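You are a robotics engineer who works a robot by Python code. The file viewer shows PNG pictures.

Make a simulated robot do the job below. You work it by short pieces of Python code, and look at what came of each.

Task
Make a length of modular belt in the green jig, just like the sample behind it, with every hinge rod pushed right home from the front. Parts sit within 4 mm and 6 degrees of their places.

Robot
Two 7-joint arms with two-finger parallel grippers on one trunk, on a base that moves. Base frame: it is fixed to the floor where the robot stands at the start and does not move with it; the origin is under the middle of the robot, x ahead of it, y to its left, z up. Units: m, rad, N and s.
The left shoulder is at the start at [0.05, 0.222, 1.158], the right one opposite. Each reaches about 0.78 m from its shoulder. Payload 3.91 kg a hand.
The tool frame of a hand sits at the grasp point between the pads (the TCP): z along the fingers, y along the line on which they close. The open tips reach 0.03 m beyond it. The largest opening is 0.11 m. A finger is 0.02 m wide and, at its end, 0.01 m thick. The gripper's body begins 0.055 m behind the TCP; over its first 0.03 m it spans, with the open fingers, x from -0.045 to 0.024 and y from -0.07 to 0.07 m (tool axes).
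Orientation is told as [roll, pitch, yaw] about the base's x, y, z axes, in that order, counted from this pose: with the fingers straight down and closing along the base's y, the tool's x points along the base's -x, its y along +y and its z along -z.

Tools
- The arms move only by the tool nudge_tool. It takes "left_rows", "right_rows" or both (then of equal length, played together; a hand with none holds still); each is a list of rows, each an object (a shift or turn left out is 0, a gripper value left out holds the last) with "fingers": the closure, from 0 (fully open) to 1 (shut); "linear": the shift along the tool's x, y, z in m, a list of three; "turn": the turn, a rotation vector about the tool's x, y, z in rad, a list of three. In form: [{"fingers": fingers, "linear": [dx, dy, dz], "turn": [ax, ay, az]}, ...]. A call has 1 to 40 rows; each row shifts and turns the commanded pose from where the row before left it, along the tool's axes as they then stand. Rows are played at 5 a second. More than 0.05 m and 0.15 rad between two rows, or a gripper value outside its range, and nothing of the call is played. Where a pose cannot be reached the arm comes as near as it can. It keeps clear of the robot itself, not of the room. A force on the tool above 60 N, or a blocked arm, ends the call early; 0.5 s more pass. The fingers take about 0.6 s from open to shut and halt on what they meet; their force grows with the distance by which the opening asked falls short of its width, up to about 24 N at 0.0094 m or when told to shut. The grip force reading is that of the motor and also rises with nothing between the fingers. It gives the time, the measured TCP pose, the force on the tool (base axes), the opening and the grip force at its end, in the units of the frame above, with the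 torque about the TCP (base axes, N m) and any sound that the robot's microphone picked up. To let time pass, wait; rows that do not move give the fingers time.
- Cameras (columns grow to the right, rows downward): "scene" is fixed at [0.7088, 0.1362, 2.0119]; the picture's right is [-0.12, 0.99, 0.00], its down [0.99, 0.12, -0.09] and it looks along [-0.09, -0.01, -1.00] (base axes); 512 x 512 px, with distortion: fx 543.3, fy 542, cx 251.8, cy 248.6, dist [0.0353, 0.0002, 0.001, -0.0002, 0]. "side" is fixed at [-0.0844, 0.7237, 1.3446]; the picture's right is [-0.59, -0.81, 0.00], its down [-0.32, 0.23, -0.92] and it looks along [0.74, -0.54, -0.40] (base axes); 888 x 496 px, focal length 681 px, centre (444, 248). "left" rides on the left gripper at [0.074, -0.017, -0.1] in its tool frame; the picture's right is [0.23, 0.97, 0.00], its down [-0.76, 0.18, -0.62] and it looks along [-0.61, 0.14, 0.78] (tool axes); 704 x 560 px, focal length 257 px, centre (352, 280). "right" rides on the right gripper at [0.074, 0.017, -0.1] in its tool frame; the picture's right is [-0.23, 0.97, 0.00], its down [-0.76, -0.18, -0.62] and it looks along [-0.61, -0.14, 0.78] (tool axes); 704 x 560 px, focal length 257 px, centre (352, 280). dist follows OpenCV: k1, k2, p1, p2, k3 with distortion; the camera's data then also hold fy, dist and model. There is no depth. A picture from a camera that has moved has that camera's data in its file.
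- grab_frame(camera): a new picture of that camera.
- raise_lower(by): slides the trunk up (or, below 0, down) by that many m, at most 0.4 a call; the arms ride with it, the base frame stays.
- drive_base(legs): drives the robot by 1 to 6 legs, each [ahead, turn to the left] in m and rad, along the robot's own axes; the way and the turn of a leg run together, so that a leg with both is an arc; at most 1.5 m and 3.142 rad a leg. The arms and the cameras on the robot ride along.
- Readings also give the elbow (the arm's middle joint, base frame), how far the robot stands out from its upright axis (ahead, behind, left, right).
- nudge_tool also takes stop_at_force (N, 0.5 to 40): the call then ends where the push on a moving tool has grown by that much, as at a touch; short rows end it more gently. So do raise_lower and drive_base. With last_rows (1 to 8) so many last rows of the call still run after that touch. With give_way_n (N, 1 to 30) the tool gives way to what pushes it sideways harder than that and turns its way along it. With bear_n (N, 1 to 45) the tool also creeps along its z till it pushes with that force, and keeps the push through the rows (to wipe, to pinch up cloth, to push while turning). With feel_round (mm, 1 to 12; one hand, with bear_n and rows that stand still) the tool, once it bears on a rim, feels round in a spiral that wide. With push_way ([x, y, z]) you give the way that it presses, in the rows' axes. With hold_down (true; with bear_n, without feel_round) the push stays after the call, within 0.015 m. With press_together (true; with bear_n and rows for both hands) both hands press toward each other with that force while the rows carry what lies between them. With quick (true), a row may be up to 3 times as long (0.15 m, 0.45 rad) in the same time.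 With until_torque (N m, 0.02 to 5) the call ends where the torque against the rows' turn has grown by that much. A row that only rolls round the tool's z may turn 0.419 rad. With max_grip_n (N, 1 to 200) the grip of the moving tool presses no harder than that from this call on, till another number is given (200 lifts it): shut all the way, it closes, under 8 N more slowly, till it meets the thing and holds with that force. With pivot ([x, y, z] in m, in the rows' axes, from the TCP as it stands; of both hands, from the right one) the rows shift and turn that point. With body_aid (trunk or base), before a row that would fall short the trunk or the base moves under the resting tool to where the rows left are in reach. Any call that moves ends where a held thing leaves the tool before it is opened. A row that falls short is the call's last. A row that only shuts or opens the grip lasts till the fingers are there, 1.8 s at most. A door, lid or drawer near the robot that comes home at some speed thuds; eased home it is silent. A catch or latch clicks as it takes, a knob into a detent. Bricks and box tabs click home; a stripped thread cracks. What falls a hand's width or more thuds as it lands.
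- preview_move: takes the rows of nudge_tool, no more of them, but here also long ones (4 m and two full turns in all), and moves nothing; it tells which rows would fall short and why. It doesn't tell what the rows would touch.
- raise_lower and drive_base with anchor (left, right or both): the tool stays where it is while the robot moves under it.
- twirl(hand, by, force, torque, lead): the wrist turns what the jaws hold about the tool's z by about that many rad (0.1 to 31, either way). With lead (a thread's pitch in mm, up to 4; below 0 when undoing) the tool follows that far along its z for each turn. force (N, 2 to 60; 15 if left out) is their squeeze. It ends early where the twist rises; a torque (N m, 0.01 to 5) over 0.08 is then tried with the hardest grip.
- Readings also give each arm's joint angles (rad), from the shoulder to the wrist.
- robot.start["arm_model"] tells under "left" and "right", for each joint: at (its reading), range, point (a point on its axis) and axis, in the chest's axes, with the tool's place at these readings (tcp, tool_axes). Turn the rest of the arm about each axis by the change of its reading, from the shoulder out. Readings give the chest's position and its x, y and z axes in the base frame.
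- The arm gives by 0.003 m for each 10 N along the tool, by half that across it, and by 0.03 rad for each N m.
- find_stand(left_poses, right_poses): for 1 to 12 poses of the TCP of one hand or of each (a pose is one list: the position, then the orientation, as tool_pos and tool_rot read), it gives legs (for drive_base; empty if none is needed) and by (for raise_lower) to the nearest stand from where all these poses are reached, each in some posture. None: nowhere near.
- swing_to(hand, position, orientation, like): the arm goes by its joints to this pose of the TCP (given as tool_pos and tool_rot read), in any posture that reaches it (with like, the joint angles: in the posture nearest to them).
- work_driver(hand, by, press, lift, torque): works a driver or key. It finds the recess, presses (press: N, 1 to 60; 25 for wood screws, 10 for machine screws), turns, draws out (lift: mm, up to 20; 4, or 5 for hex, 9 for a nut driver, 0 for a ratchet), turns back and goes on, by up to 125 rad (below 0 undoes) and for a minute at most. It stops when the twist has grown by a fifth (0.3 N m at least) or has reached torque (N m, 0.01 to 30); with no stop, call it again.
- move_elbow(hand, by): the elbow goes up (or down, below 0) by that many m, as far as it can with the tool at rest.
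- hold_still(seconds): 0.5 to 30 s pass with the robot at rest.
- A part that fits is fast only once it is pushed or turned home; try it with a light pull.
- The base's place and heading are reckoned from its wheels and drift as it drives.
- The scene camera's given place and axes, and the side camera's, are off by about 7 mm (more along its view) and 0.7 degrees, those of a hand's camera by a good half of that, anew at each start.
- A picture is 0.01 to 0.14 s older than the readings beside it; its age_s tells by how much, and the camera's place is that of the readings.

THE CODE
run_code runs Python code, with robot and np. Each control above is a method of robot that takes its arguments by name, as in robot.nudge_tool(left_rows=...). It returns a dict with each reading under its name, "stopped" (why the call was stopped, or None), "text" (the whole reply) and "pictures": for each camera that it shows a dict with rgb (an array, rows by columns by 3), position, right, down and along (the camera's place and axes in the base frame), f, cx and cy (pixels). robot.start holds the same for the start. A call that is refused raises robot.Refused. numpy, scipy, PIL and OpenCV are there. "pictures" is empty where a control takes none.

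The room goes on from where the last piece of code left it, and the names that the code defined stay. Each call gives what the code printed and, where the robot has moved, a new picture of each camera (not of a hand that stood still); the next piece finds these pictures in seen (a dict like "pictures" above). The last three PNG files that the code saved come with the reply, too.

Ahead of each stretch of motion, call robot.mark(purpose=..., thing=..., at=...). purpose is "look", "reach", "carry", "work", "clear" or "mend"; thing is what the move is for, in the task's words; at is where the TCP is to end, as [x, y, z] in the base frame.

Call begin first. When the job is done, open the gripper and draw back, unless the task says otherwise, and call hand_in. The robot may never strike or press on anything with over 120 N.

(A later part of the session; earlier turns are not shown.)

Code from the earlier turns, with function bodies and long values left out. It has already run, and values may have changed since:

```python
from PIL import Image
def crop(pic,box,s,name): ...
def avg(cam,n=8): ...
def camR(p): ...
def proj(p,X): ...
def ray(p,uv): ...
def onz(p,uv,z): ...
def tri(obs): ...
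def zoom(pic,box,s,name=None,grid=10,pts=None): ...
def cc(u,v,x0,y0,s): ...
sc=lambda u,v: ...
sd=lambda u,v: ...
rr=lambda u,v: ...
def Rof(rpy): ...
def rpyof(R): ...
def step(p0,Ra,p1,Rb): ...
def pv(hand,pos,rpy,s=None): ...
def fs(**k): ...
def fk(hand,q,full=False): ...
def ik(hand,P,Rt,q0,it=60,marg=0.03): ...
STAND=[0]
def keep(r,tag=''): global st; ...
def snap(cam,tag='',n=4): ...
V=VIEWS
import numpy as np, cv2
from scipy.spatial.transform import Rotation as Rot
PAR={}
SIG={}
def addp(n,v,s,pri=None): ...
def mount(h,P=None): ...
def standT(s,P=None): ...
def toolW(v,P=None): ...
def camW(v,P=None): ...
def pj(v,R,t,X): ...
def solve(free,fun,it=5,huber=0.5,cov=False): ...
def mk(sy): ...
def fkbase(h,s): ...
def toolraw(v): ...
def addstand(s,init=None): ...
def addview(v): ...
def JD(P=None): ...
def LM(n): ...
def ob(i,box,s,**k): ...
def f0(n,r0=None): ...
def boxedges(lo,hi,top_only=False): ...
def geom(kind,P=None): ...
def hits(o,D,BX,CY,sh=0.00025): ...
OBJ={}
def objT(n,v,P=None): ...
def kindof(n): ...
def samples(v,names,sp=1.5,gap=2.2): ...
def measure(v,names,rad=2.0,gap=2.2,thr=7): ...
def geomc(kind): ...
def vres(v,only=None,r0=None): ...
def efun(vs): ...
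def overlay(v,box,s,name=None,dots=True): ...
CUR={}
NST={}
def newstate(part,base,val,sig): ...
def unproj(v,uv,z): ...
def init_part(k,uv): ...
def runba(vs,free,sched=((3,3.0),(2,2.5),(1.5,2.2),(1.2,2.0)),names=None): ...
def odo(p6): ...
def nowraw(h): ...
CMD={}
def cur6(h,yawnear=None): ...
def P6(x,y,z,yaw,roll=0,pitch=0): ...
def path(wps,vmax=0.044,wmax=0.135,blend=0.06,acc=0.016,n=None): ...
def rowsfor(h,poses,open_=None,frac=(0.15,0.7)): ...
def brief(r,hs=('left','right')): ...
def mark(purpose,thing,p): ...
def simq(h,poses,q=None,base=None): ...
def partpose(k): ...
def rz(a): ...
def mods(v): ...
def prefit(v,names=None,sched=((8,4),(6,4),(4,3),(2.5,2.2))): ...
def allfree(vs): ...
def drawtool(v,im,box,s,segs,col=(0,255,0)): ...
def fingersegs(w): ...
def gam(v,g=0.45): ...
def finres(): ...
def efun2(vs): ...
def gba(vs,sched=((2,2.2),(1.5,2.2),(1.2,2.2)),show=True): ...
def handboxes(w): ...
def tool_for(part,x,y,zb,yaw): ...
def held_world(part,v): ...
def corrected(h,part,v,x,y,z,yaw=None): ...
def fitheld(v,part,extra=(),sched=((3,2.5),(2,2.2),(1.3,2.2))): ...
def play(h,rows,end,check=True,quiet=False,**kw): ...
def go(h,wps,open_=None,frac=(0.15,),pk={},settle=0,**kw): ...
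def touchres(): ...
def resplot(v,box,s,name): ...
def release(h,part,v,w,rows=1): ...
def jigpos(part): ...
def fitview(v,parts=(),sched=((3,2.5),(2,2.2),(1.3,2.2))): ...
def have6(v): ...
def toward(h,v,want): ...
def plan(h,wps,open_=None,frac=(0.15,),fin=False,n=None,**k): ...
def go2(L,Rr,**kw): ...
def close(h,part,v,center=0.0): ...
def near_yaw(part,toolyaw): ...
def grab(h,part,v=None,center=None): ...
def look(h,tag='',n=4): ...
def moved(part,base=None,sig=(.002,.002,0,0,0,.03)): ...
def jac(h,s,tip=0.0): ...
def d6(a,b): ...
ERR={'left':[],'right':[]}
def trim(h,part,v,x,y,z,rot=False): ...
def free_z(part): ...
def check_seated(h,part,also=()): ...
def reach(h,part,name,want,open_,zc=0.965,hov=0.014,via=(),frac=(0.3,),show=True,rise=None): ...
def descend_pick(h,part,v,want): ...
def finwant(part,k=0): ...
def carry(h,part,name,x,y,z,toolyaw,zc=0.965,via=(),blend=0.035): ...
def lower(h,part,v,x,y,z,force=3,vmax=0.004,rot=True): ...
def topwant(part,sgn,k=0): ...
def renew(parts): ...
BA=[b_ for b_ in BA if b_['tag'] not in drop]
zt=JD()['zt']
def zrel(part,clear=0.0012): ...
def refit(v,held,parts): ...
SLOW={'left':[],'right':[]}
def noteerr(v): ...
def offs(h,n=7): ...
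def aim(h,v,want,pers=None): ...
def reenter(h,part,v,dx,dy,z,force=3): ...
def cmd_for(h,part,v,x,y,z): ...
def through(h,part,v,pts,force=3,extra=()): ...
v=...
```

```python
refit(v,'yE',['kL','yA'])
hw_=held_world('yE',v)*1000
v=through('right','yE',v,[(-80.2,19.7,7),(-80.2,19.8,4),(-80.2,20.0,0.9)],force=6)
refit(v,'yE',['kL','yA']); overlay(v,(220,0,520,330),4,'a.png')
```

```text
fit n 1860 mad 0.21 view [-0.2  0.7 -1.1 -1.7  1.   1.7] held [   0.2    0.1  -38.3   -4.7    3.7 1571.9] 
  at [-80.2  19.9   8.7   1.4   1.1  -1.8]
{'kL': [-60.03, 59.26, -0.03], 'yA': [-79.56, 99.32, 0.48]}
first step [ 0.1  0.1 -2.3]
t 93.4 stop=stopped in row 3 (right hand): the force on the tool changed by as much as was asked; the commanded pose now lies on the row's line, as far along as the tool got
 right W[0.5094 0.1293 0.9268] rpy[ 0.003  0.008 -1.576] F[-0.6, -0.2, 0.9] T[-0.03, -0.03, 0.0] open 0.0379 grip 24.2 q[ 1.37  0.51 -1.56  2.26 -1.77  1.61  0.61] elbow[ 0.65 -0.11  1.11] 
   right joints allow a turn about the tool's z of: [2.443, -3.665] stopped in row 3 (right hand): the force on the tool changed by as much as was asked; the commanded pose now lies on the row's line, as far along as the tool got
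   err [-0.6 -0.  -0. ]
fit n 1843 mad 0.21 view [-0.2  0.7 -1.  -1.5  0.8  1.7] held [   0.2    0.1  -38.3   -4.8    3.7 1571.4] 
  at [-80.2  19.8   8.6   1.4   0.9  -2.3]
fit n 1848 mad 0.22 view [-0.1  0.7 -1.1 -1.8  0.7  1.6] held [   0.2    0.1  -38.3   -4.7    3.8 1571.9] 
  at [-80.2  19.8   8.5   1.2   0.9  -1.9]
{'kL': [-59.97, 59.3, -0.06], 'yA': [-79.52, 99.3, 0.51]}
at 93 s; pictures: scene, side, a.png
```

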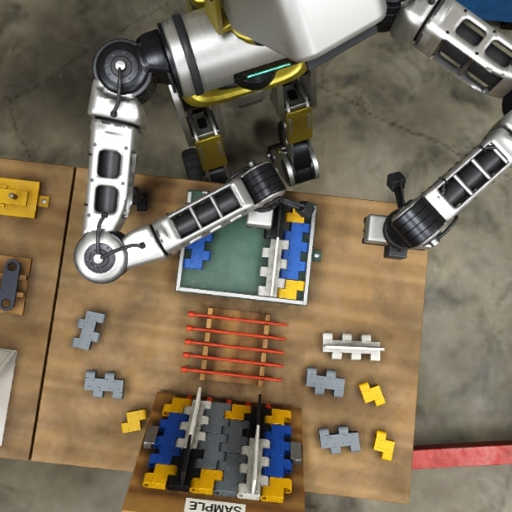

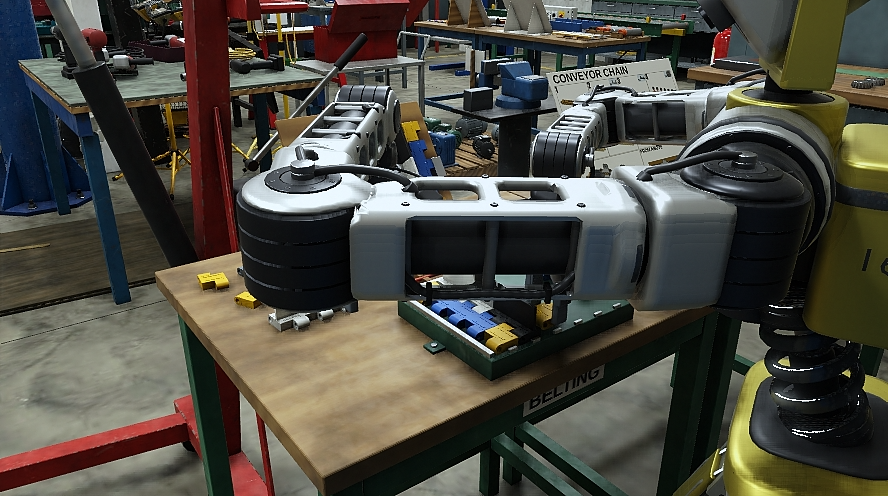

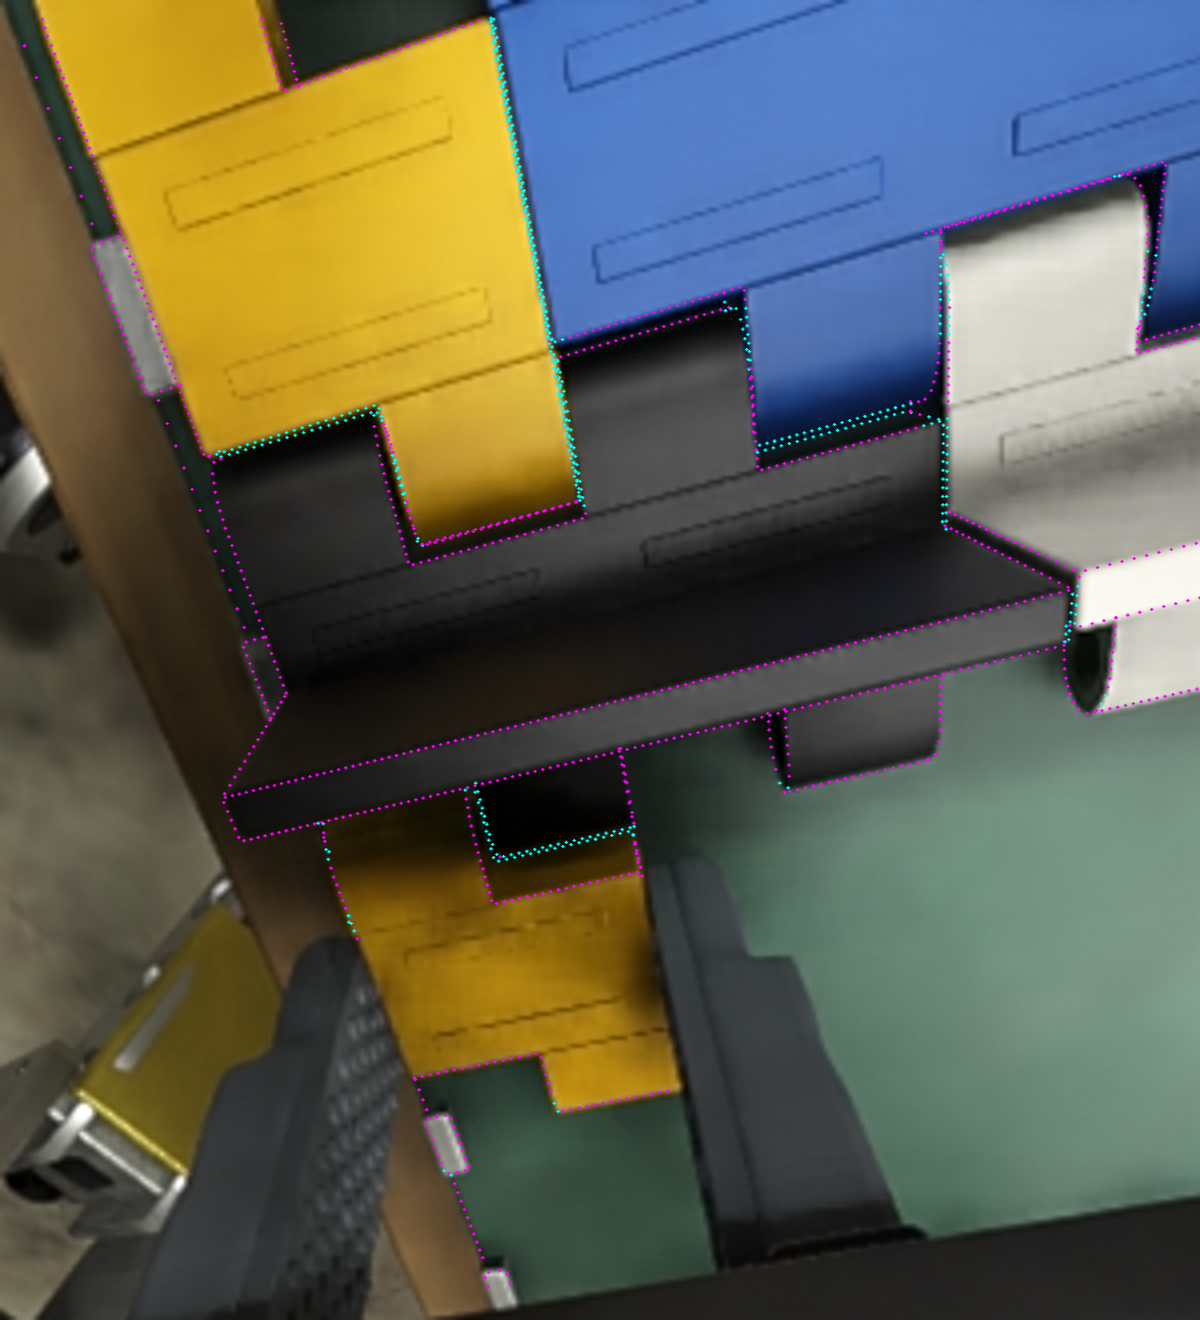

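```python
v=through('right','yE',v,[(-80.2,18.7,9.4),(-80.2,18.5,7),(-80.2,18.6,4),(-80.2,18.8,1.2),(-80.1,19.8,1.0),(-80.1,20.4,0.9)],force=5)
refit(v,'yE',['kL','yA'])
```

```text
first step [-0.  -0.8  0.2]
t 95.0 stop=stopped in row 6 (right hand): the force on the tool changed by as much as was asked; the commanded pose now lies on the row's line, as far along as the tool got
 right W[0.5102 0.1302 0.9175] rpy[ 0.003  0.008 -1.574] F[0.4, 0.5, 0.9] T[-0.04, 0.01, 0.0] open 0.0379 grip 23.8 q[ 1.35  0.51 -1.58  2.26 -1.8   1.6   0.6 ] elbow[ 0.65 -0.12  1.1 ] 
   right joints allow a turn about the tool's z of: [2.443, -3.665] stopped in row 6 (right hand): the force on the tool changed by as much as was asked; the commanded pose now lies on the row's line, as far along as the tool got
   err [ 0.2 -0.2 -1. ]
fit n 1759 mad 0.23 view [-0.7  0.5 -0.2 -0.7  2.1  1.5] held [   0.3   -0.   -38.3   -4.     3.8 1574.8] 
  at [-80.3  19.9  -0.2   2.6   2.5   2.2]
fit n 1741 mad 0.22 view [-0.8  0.6 -0.2 -1.5  1.6  0.8] held [   0.3   -0.   -38.3   -3.9    3.8 1574.8] 
  at [-80.3  19.9  -0.3   1.9   2.    1.5]
{'kL': [-59.95, 59.45, -0.11], 'yA': [-79.48, 99.29, 0.72]}
at 95 s; pictures: scene, right, side
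```

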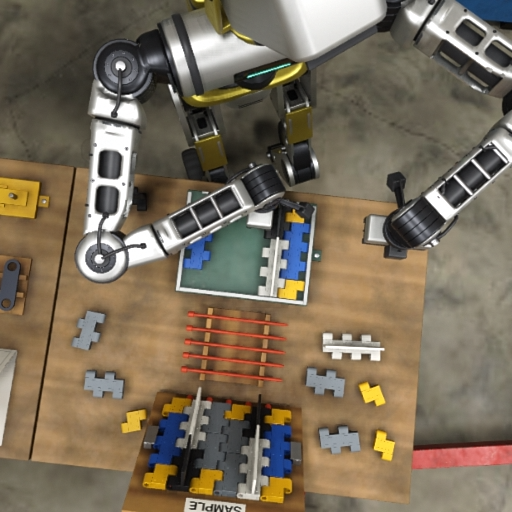

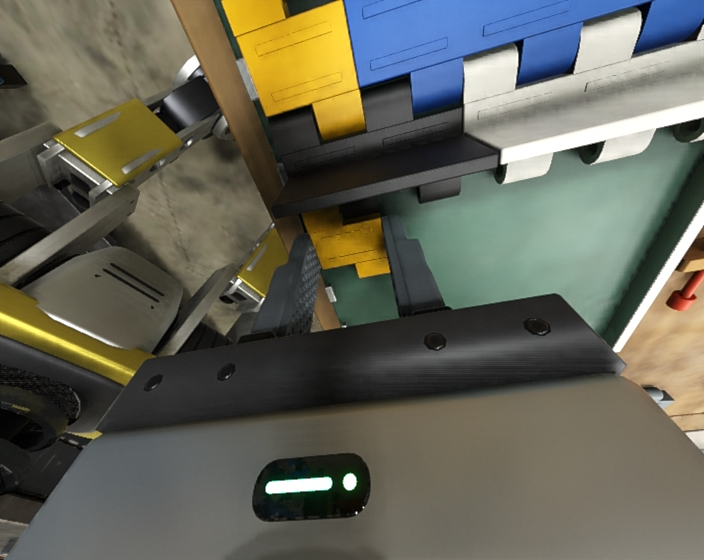

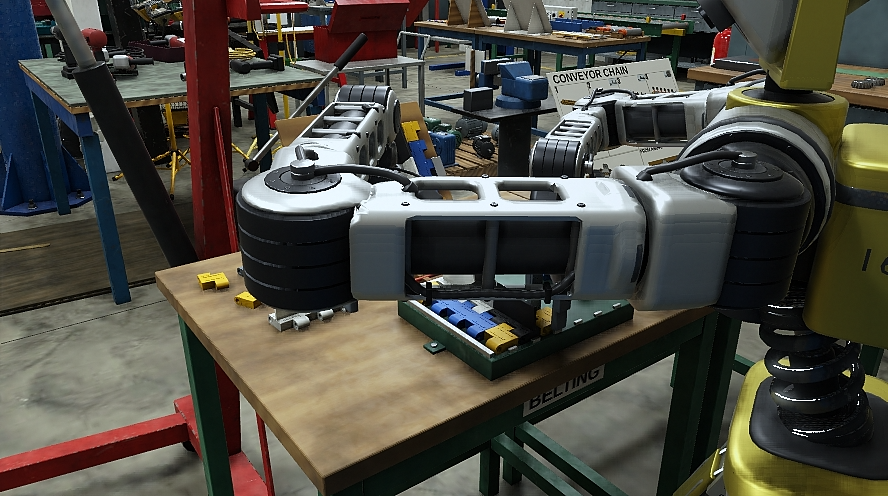

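```python
BA.append(v)
mark('clear','yellow module',cur6('right')+[0,0,0.04,0,0,0])
def check_seated(h,part,also=()):
    v=look(h,'released '+part); PAR['view%d'%v['i']][:]=PAR['view%d'%(v['i']-1)] if V[v['i']-1]['cam']==h else 0
    n=CUR[part]; fitview(v,[part],sched=((5,3),(3,2.5),(2,2.2))); old=PAR[n].copy(); free_z(part); fitview(v,[part],sched=((2,2.2),(1.3,2.2)))
    if abs(PAR[n][2])>0.0016 or max(abs(PAR[n][3:5]))>0.04: print('NOT FLAT?')
    PAR[n][:]=old; SIG[n][2:5]=0; fitview(v,[part,*also],sched=((1.5,2.2),(1.3,2.2)))
    return v
release('right','yE',v,0.046)
v=check_seated('right','yE'); BA.append(v)
def knwant(part,lx,ly,sgn,k=0,tip=0.0035):
    c,a=partpose(part); a=a+k*np.pi; return P6(*(c+rz(a)@[lx,ly]),zt+0.03+tip,a+sgn*np.pi/2)
v=reach('right','gC','grey module',knwant('gC',-0.010,-0.0247,-1),0.029,zc=0.965,hov=0.021,frac=(0.25,))
```

```text
t 95.6 stop=None
 right W[0.5102 0.1302 0.9174] rpy[ 0.003  0.008 -1.576] F[-0.4, 0.3, 0.0] T[0.03, 0.01, 0.03] open 0.0459 grip 0.0 q[ 1.35  0.51 -1.58  2.26 -1.8   1.6   0.6 ] elbow[ 0.65 -0.12  1.1 ] 
   right joints allow a turn about the tool's z of: [2.443, -3.665]
fit n 1890 mad 0.24 view [-0.6  0.5 -0.2 -1.5  1.7  2.4]
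   yE [-79.99  20.02   0.     0.     0.     0.25] sd [0.04 0.06 0.   0.   0.   2.5 ] n 189
fit n 1866 mad 0.22 view [-0.7  0.5 -0.2 -1.6  1.8  2.3]
   yE [-79.89  20.1    0.16  -0.22  -0.76   0.29] sd [0.06 0.2  0.28 5.12 5.49 3.  ] n 191
fit n 1862 mad 0.22 view [-0.7  0.5 -0.2 -1.5  1.7  2.3]
   yE [-79.99  20.03   0.     0.     0.     0.21] sd [0.04 0.06 0.   0.   0.   2.75] n 189
t 99.7 stop=None
 right W[ 0.7863 -0.2235  0.9003] rpy[ 0.001  0.008 -1.701] F[-1.6, 0.1, -0.2] T[-0.05, 0.0, 0.01] open 0.0291 grip 0.1 q[ 1.2   1.44 -1.39  1.57 -1.61  1.39 -0.89] elbow[ 0.54 -0.35  1.14] 
   right joints allow a turn about the tool's z of: [3.84, -2.094]
   err [-1.1 -1.  -3. ]
fit n 759 mad 0.17 view [0.2 0.8 0.6 0.3 0.2 0.7]
   gC [ 210.   -309.27    0.      0.      0.     -7.32] sd [0.09 0.04 0.   0.   0.   1.04] n 443
  e [-1.2 -0.5 -2.6  8.  -2.3 -3.1]
at 100 s; pictures: scene, right, side, a.png
```

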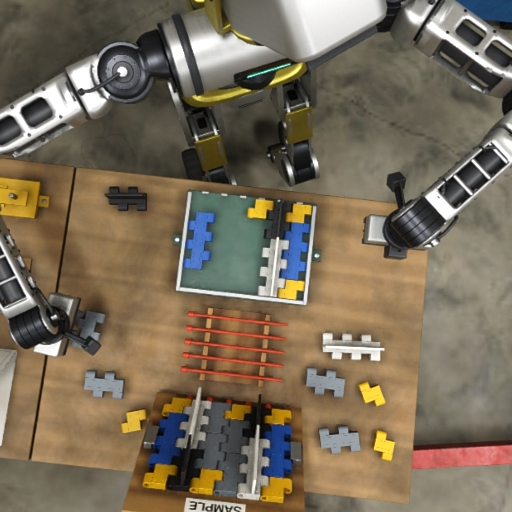

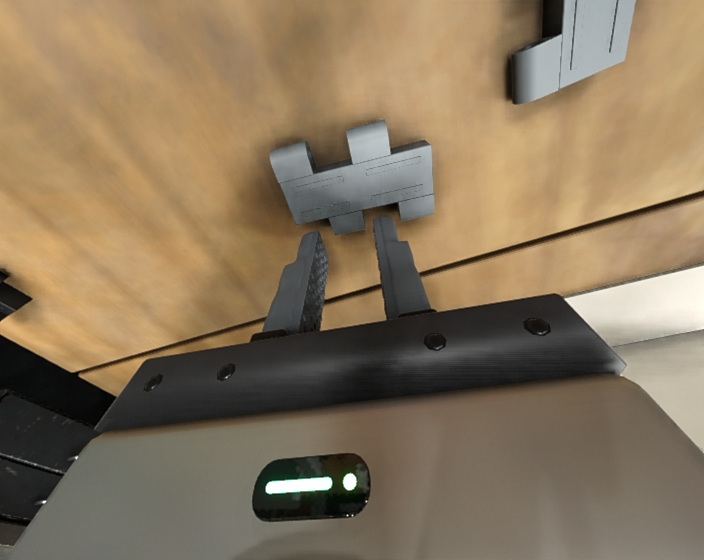

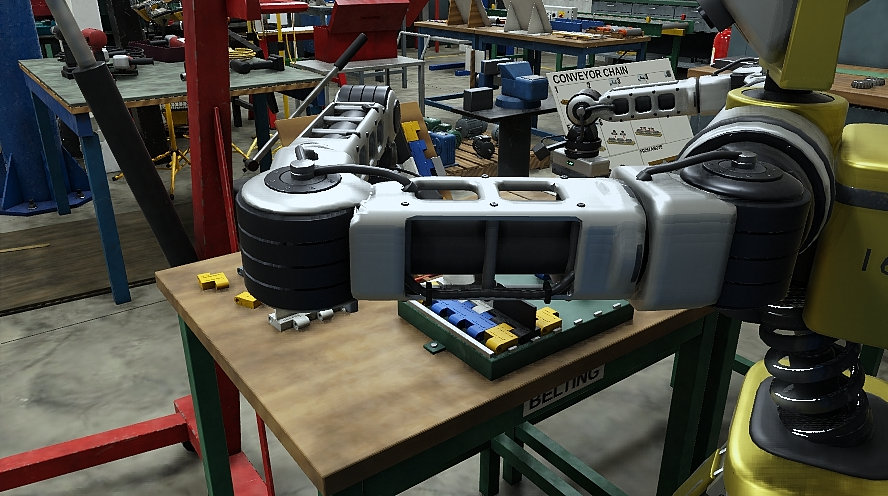

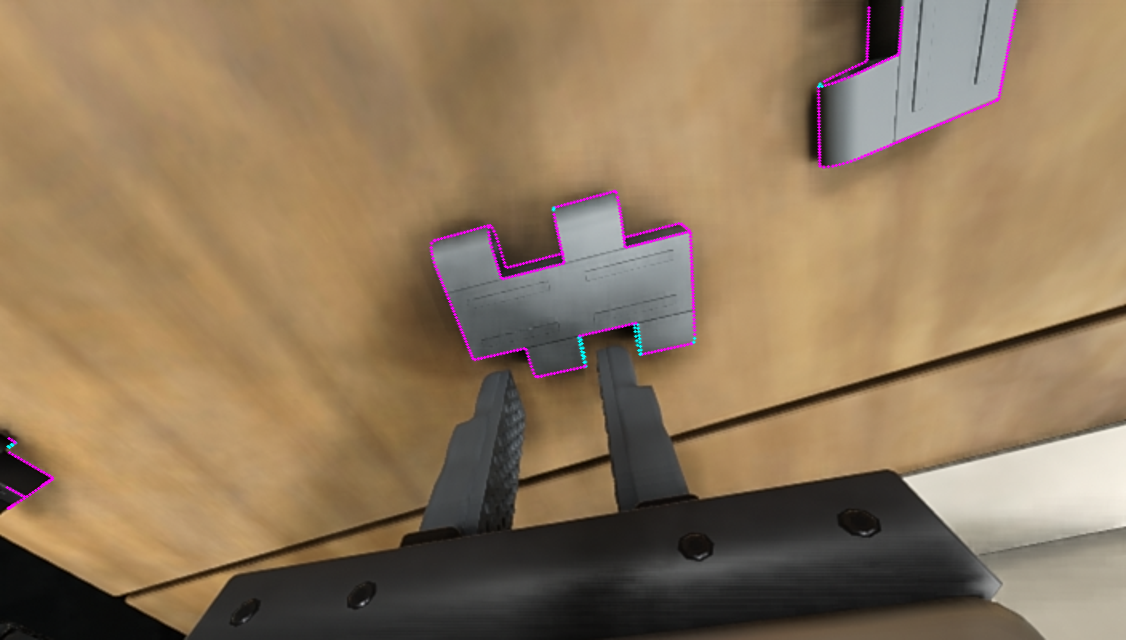

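```python
def reanchor(h,v=None,n=4):
    m=np.mean([e[3:] for i,e in ERR[h][-n:]],0); Rs,ts=standT(STAND[0]); p,R=CMD[h]
    CMD[h]=(p,Rs.T@Rot.from_rotvec(m).as_matrix()@Rs@R); d=np.r_[0,0,0,m]
    ERR[h]=[(i,e-d) for i,e in ERR[h]]; SLOW[h]=[(i,e-d) for i,e in SLOW[h]]
    if v is not None: v['cmd']=cur6(h,v['cmd'][5])
    print('reanchor',h,(m*1000).round(1))
reanchor('right',v); reanchor('left')
BA.append(v)
def descend_pick(h,part,v,want,pers=0.4):
    t=aim(h,v,want,pers); t[3:5]=cur6(h)[3:5]+0.5*(t[3:5]-cur6(h)[3:5]); print('corr',((t-cur6(h))*1000).round(1))
    r=go(h,[t],pk=dict(vmax=0.006,acc=0.003),stop_at_force=5); assert not r['stopped']
    v=look(h,'at '+part); fitview(v,[part]); d=have6(v)-want; d[5]=(d[5]+np.pi)%(2*np.pi)-np.pi; print('tool-want',(d*1000).round(1),'e',(noteerr(v)*1000).round(1)); return v
v=descend_pick('right','gC',v,knwant('gC',-0.010,-0.0247,-1))
close('right','gC',v,center=0.010)
v=carry('right','gC','grey module',-0.0200,0.0190,0.0165,-np.pi/2,zc=0.96); overlay(v,(150,0,620,340),3,'a.png')
```

```text
reanchor right [ 5.6 -1.2 -3.1]
reanchor left [ 1.1  1.8 -3.4]
corr [  0.3   0.1 -19.7  -0.6  -4.1   1.9]
t 101.0 stop=None
 right W[ 0.786  -0.2221  0.8815] rpy[ 0.001 -0.    -1.699] F[0.7, -0.2, 0.5] T[-0.03, 0.0, -0.06] open 0.0291 grip 0.1 q[ 1.22  1.42 -1.48  1.55 -1.62  1.32 -0.89] elbow[ 0.54 -0.35  1.15] 
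   right joints allow a turn about the tool's z of: [3.84, -2.094]
   err [-1.7  0.3 -2.2]
fit n 659 mad 0.18 view [-1.  -0.2  0.5  0.1 -0.2 -0.5]
   gC [ 207.8  -309.38    0.      0.      0.     -7.32] sd [0.1  0.07 0.   0.   0.   1.03] n 488
tool-want [-1.7 -1.  -0.5  2.1 -0.2 -1.4] e [-2.4 -1.  -1.9 -2.1 -2.  -1.4]
t 101.5 stop=None
 right W[ 0.786  -0.2222  0.8816] rpy[ 0.001 -0.    -1.702] F[-0.9, -1.0, 0.0] T[0.02, 0.01, 0.04] open 0.0184 grip 23.9 q[ 1.22  1.42 -1.48  1.54 -1.62  1.32 -0.89] elbow[ 0.53 -0.35  1.14] 
   right joints allow a turn about the tool's z of: [3.84, -2.094]
held [ -25.5   10.   -33.     0.2    2.1 1570.8]
t 105.2 stop=None
 right W[0.5601 0.1035 0.9254] rpy[ 0.003 -0.001 -1.567] F[-0.8, -0.5, -0.5] T[-0.02, 0.0, -0.01] open 0.0184 grip 23.7 q[ 1.35  0.68 -1.52  2.23 -1.76  1.61  0.39] elbow[ 0.64 -0.16  1.11] 
   right joints allow a turn about the tool's z of: [2.618, -3.316]
   err [-0.8 -0.1 -3.7]
fit n 2235 mad 0.21 view [-0.2 -0.2 -0.2 -0.6 -0.5  1.3] held [ -26.    10.   -32.7    4.4    1.  1574.1] 
  at [-20.3  18.6  13.5   2.6  -2.9   8.6]
  e [-1.2 -1.  -4.1 -1.5 -1.8  5.3]
at 105 s; pictures: scene, right, side, a.png
```

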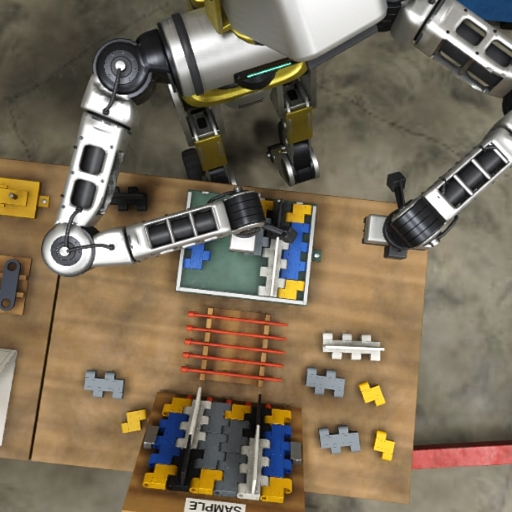

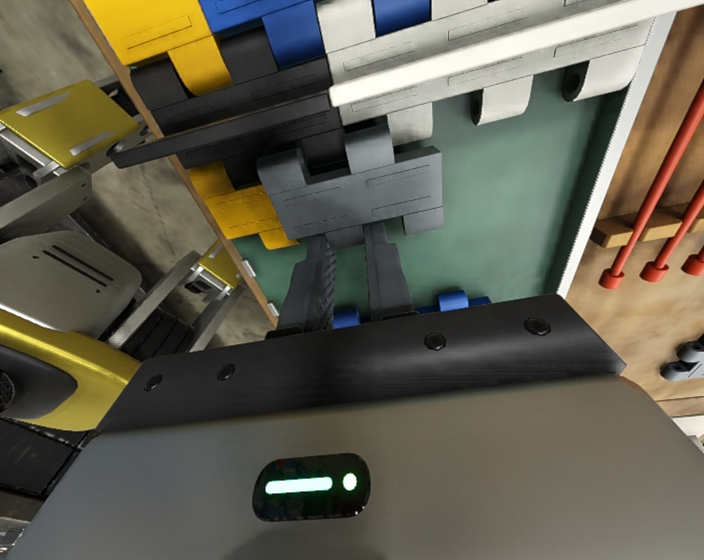

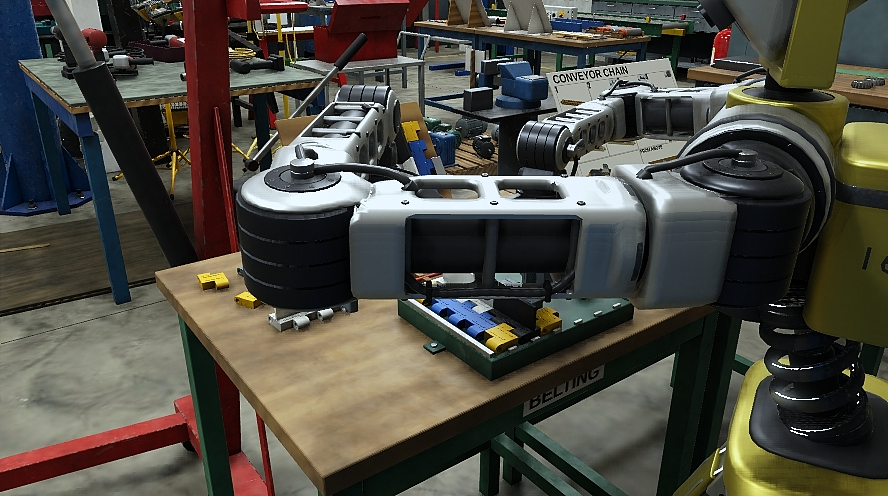

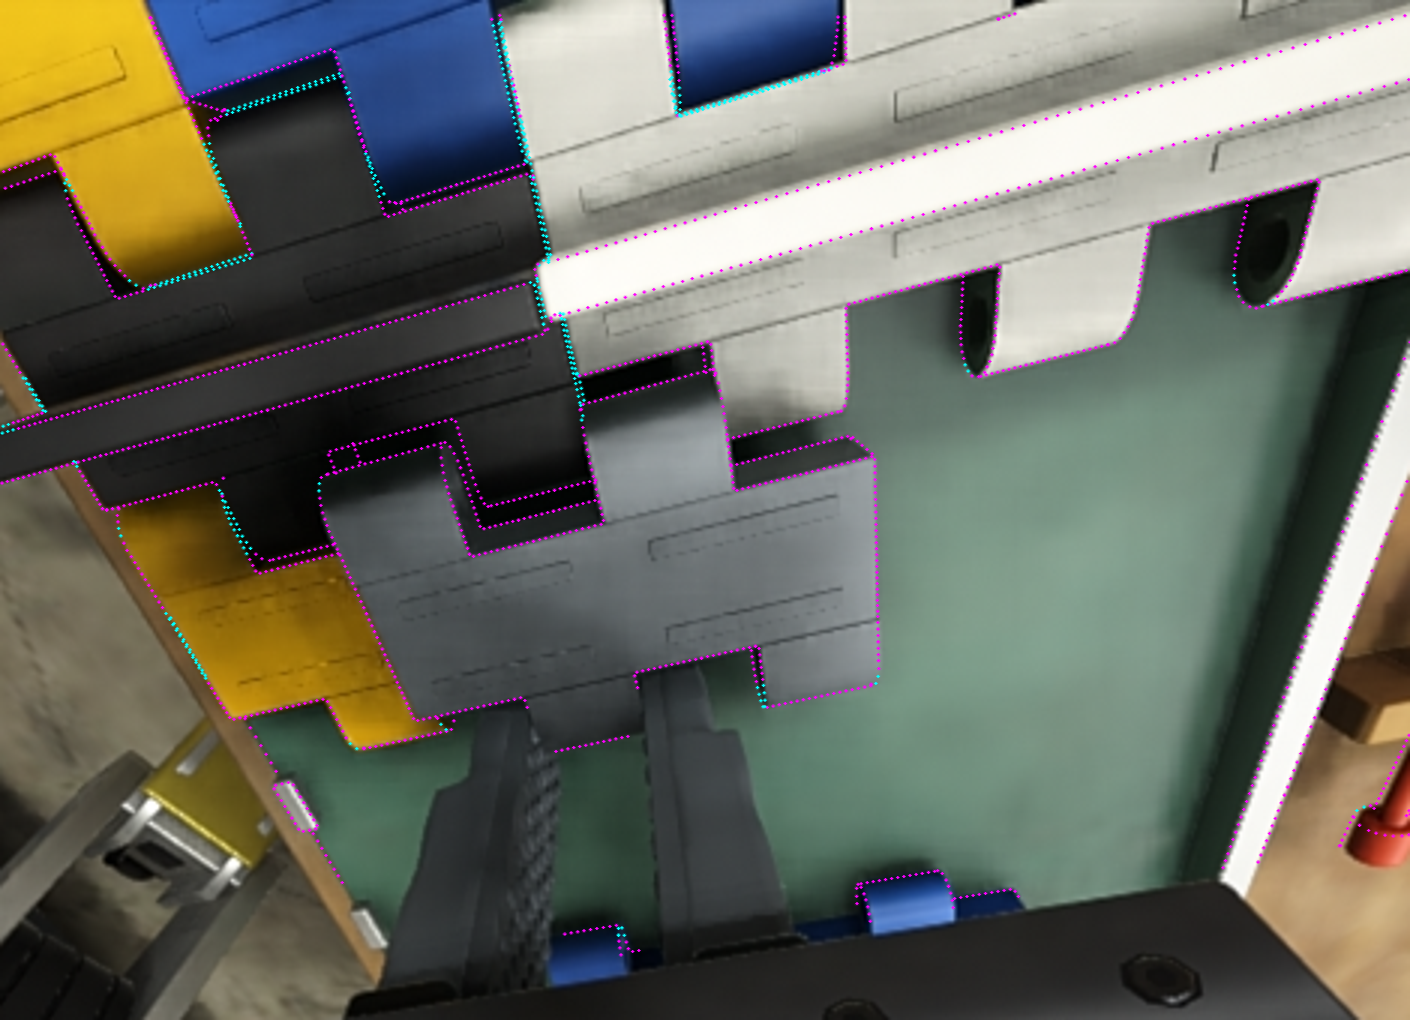

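```python
def shiftcmd(h,d,v=None):
    d=np.array(d,float); Rs,ts=standT(STAND[0]); p,R=CMD[h]
    CMD[h]=(p+Rs.T@d[:3],Rs.T@Rot.from_rotvec(d[3:]).as_matrix()@Rs@R)
    if v is not None: v['cmd']=cur6(h,v['cmd'][5])
shiftcmd('left',[0,0,0,-0.0011,-0.0018,0.0034]); shiftcmd('right',[-0.0006,-0.0006,-0.0034,-0.0045,0.0005,0.003],v)
SLOW['right']=[(0,np.array([-0.0003,0,-0.0004,0,0,0]))]*4
print((d6(v['cmd'],have6(v))*1000).round(1))
def through(h,part,v,pts,force=3,dyaw=0.0,yaw_from=0):
    ps=[cmd_for(h,part,v,*(np.array(p)/1000)) for p in pts]
    if dyaw:
        off=(objT(CUR[part],v)[1]-have6(v)[:3])[:2]
        for q in ps[yaw_from:]: q[5]+=dyaw; q[:2]-=(rz(dyaw)@off-off)
    print('first step',((ps[0]-cur6(h))[:3]*1000).round(1))
    rows,end=rowsfor(h,ps); r=play(h,rows,end,stop_at_force=force)
    v=look(h,'low '+part); fitheld(v,part)
    if not r['stopped']: print('  e',(noteerr(v)*1000).round(1))
    return v
BA.append(v)
v=through('right','gC',v,[(-20.1,18.6,12.3),(-20.1,18.6,10),(-20.1,18.6,7),(-20.1,18.6,4),(-20.1,18.8,1.5),(-20.1,20.0,1.3),(-20.1,20.6,1.2)],force=4,dyaw=-0.007,yaw_from=2)
refit(v,'gC',['kL','yE','wA'])
```

```text
[-0.6 -0.4 -0.7  3.  -2.3  2.3]
first step [-0.1 -0.4 -1.5]
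t 106.8 stop=None
 right W[0.5579 0.1043 0.9126] rpy[ 0.004 -0.003 -1.575] F[0.0, -0.3, -1.3] T[-0.03, 0.03, 0.0] open 0.0184 grip 24.4 q[ 1.33  0.68 -1.54  2.22 -1.8   1.59  0.4 ] elbow[ 0.65 -0.16  1.11] 
   right joints allow a turn about the tool's z of: [2.618, -3.316]
   err [-2.1 -0.4 -0.5]
fit n 2085 mad 0.25 view [ 0.1  0.2  0.1 -0.8 -1.3  1.9] held [ -25.9    9.9  -32.6   -1.3    5.7 1571.8] 
  at [-20.9  19.8   1.6  -5.4   0.1  -2.1]
  e [-1.1 -0.6  0.   0.7 -4.   0.9]
fit n 2239 mad 0.22 view [ 0.   0.4  0.4 -0.3 -0.1 -0.5] held [ -25.9    9.9  -32.6   -1.3    4.8 1572.4] 
  at [-21.   20.    2.   -4.8   0.4  -4. ]
{'kL': [-60.53, 59.77, -0.54], 'yE': [-80.86, 20.38, 0.06], 'wA': [39.6, 60.45, -0.2]}
at 107 s; pictures: scene, right, side
```

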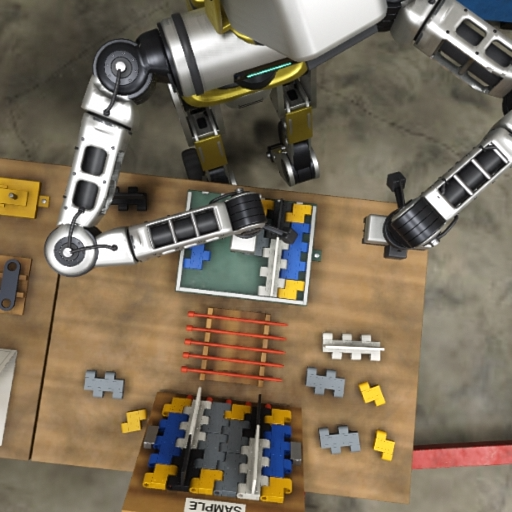

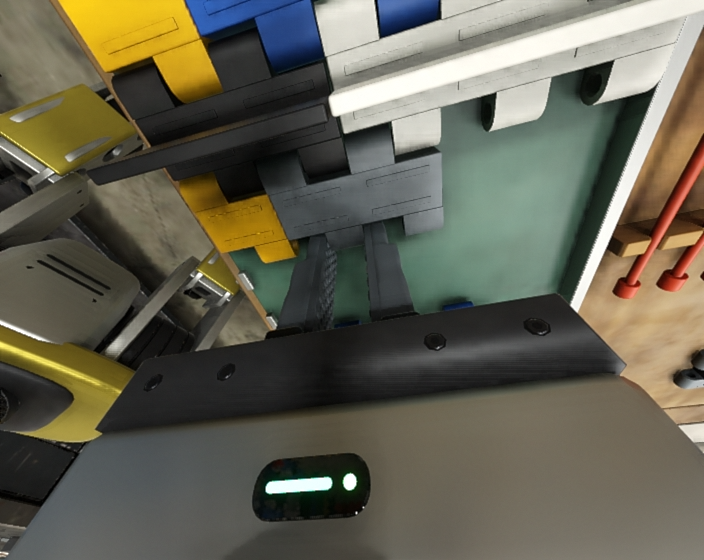

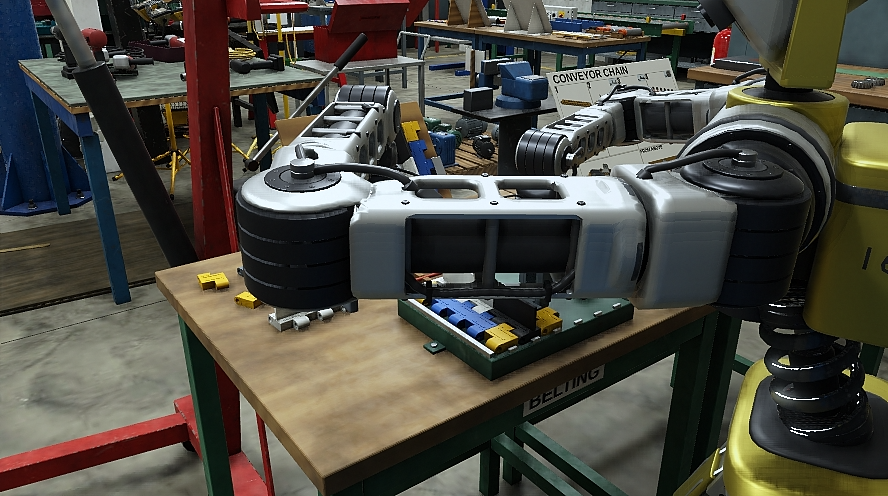

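```python
BA.append(v)
v=through('right','gC',v,[(-20.4,20.5,1.4),(-20.3,21.2,1.0)],force=5)
refit(v,'gC',['kL','yE','wA'])
```

```text
first step [-0.2  0.2  0.1]
t 107.4 stop=None
 right W[0.5579 0.1044 0.9128] rpy[ 0.004 -0.002 -1.575] F[0.2, -0.7, -0.2] T[-0.01, 0.0, -0.03] open 0.0184 grip 24.1 q[ 1.33  0.68 -1.54  2.22 -1.8   1.59  0.4 ] elbow[ 0.65 -0.16  1.11] 
   right joints allow a turn about the tool's z of: [2.618, -3.316]
   err [-2.  -1.2  0. ]
fit n 2121 mad 0.26 view [ 0.2  0.5  0.3 -0.3 -0.2  0.1] held [ -25.9   10.   -32.7   -0.     2.2 1575. ] 
  at [-20.8  20.3   1.9  -2.7  -2.4  -0.6]
  e [-1.  -1.   0.7  2.  -3.  -0.8]
fit n 2114 mad 0.21 view [ 0.2  0.6  0.4 -0.6 -0.  -0.2] held [ -25.9   10.   -32.7    0.1    2.3 1574.9] 
  at [-20.8  20.3   1.9  -2.9  -2.1  -1.1]
{'kL': [-60.55, 59.83, -0.29], 'yE': [-80.78, 20.34, 0.17], 'wA': [39.59, 60.44, -0.19]}
at 107 s; pictures: scene, side
```

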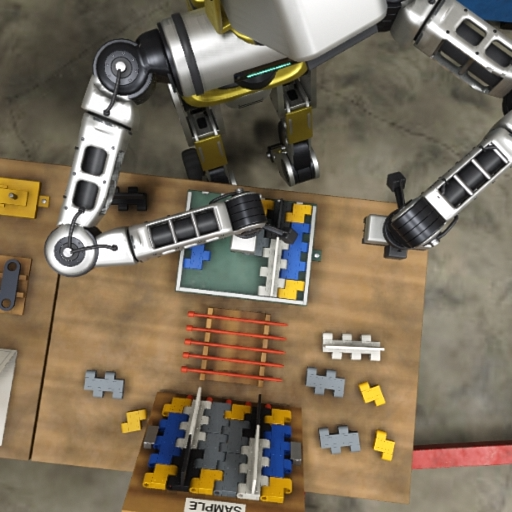

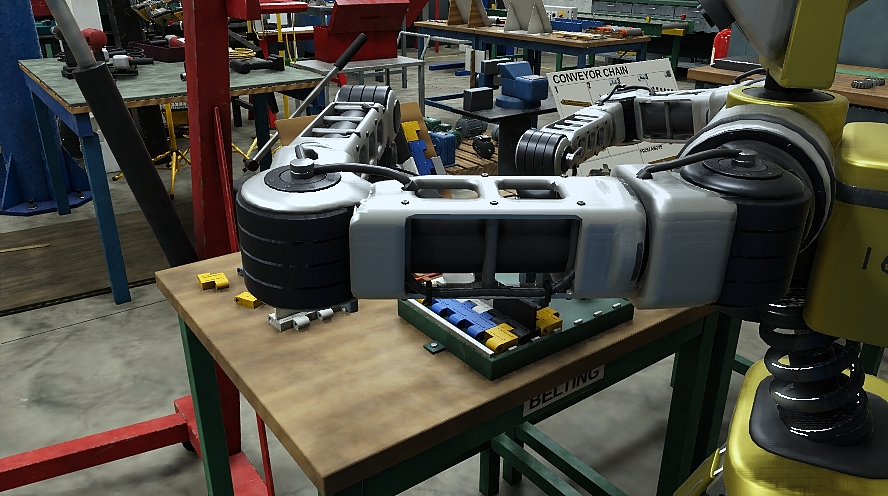

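```python
def nudge(h,part,d,force=5,dyaw=0):
    t=cur6(h); t[:3]+=np.array(d)/1000; t[5]+=dyaw; rows,end=rowsfor(h,[t]); r=play(h,rows,end,check=False,quiet=True,stop_at_force=force); print(r['stopped'],r[h+'_wrist_force'])
    v=look(h,'trim '+part); fitheld(v,part)
    if not r['stopped']: print('  e',(noteerr(v)*1000).round(1))
    return v
v=nudge('right','gC',(0.6,0.7,-0.8)); refit(v,'gC',['kL','yE','wA'])
```

```text
None [0.5, -0.2, 0.2]
fit n 1775 mad 0.24 view [-0.  -0.6 -0.5  0.1 -0.6 -1.3] held [ -25.9   10.1  -32.8   -0.7    1.7 1575.1] 
  at [-20.7  21.    0.7  -3.3  -3.5  -1.7]
  e [-1.7 -1.   0.4  2.1 -3.7 -1.9]
fit n 2054 mad 0.19 view [ 0.  -0.8 -0.3 -0.5  0.8 -2.5] held [ -25.9   10.   -32.8   -0.6    1.9 1575. ] 
  at [-20.7  20.7   0.9  -3.7  -2.   -2.9]
{'kL': [-60.41, 60.29, -0.12], 'yE': [-80.75, 19.98, -0.06], 'wA': [39.73, 60.17, -0.31]}
at 108 s; pictures: scene, side
```

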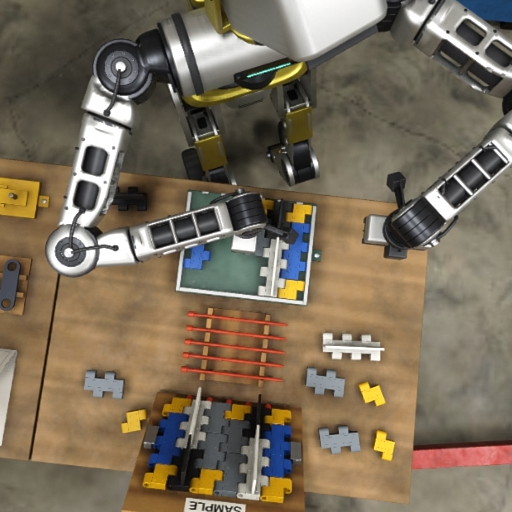

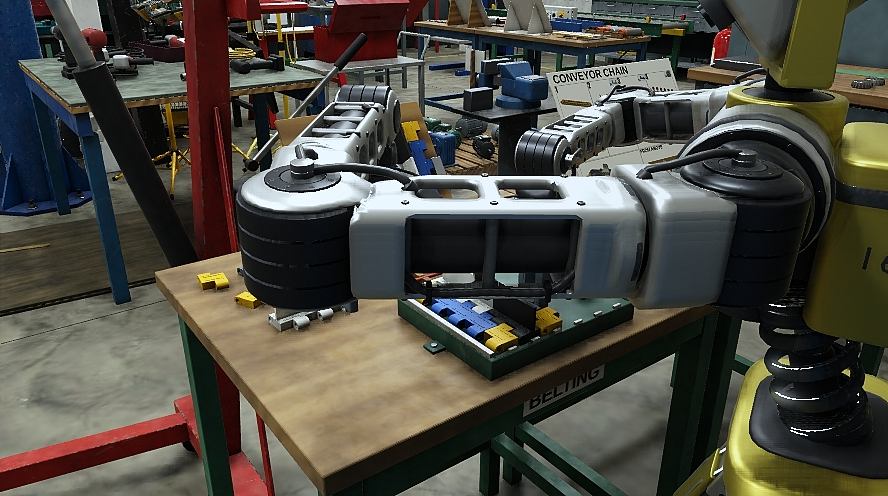

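```python
BA.append(v)
mark('clear','grey module',cur6('right')+[0,0,0.05,0,0,0])
release('right','gC',v,0.029)
v=check_seated('right','gC',['kL','wA','yE']); BA.append(v); vlast=v
def wv(v):
    Rc,tc=camW(v); return dict(v,position=tc,right=Rc[:,0],down=Rc[:,1],along=Rc[:,2])
a_=zoom(V[0],(100,380,200,512),8); b_=zoom(V[0],(270,380,370,512),8); Image.fromarray(np.hstack([a_,b_])).save('a.png')
zoom(V[1],(260,90,480,280),6,'b.png')
for nm,o in dict(botR=[(0,(157,391.5)),(1,(462.5,227))],botL=[(0,(300.8,407)),(1,(323.9,264.9))],topR=[(0,(122,510)),(1,(417.5,101.5))]).items():
    print(nm,tri([(wv(V[i]),np.array(u)+0.5) for i,u in o]))
for k in('yF','gD','gB','gA','yC','yD','wB','kR'): print(k,partpose(k)[0],np.degrees(partpose(k)[1]).round(1))
```

```text
t 108.5 stop=None
 right W[0.5576 0.1061 0.9123] rpy[ 0.004 -0.003 -1.575] F[0.0, -0.4, 0.4] T[0.01, 0.01, 0.0] open 0.0293 grip 0.0 q[ 1.33  0.67 -1.54  2.21 -1.8   1.59  0.4 ] elbow[ 0.64 -0.16  1.1 ] 
   right joints allow a turn about the tool's z of: [2.618, -3.316]
fit n 2146 mad 0.31 view [ 1.2 -0.1 -0.2  0.7  1.9 -0.8]
   gC [-20.62  20.9    0.     0.     0.    -0.1 ] sd [0.04 0.03 0.   0.   0.   1.09] n 282
fit n 2088 mad 0.25 view [ 1.2 -0.1 -0.2  0.3  1.8 -1. ]
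   gC [-20.55  20.64  -0.57  -0.26  -0.32   0.02] sd [0.04 0.08 0.11 4.16 4.81 1.82] n 289
fit n 1974 mad 0.21 view [ 1.2 -0.1 -0.1  0.7  2.3 -2.1]
   gC [-20.6   20.84   0.     0.     0.    -0.17] sd [0.05 0.05 0.   0.   0.   1.23] n 260
   kL [-60.47  60.29   0.     0.     0.    -0.14] sd [0.04 0.03 0.   0.   0.   0.72] n 526
   wA [39.82 60.01  0.    0.    0.   -0.39] sd [0.04 0.05 0.   0.   0.   0.59] n 640
   yE [-80.63  19.13   0.     0.     0.     0.19] sd [0.06 0.06 0.   0.   0.   2.76] n 157
botR (array([ 0.9101, -0.04  ,  0.8577]), [array([-0.1, -0.1]), array([-0.1, -0. ])])
botL (array([0.9089, 0.2601, 0.8573]), [array([0.4, 0.3]), array([0.6, 0.1])])
topR (array([ 1.0634, -0.0404,  1.0779]), [array([-0.7, -0.7]), array([-0.8, -0.1])])
yF [ 0.9727 -0.0797] 16.0
gD [ 0.907  -0.1504] -88.7
gB [0.9631 0.3434] -78.0
gA [0.8519 0.3032] 89.3
yC [0.8644 0.4017] -63.9
yD [0.9639 0.4346] 83.1
wB [0.7731 0.3506] -85.8
kR [ 0.5136 -0.1565] -83.5
at 109 s; pictures: scene, right, side, a.png, b.png
```

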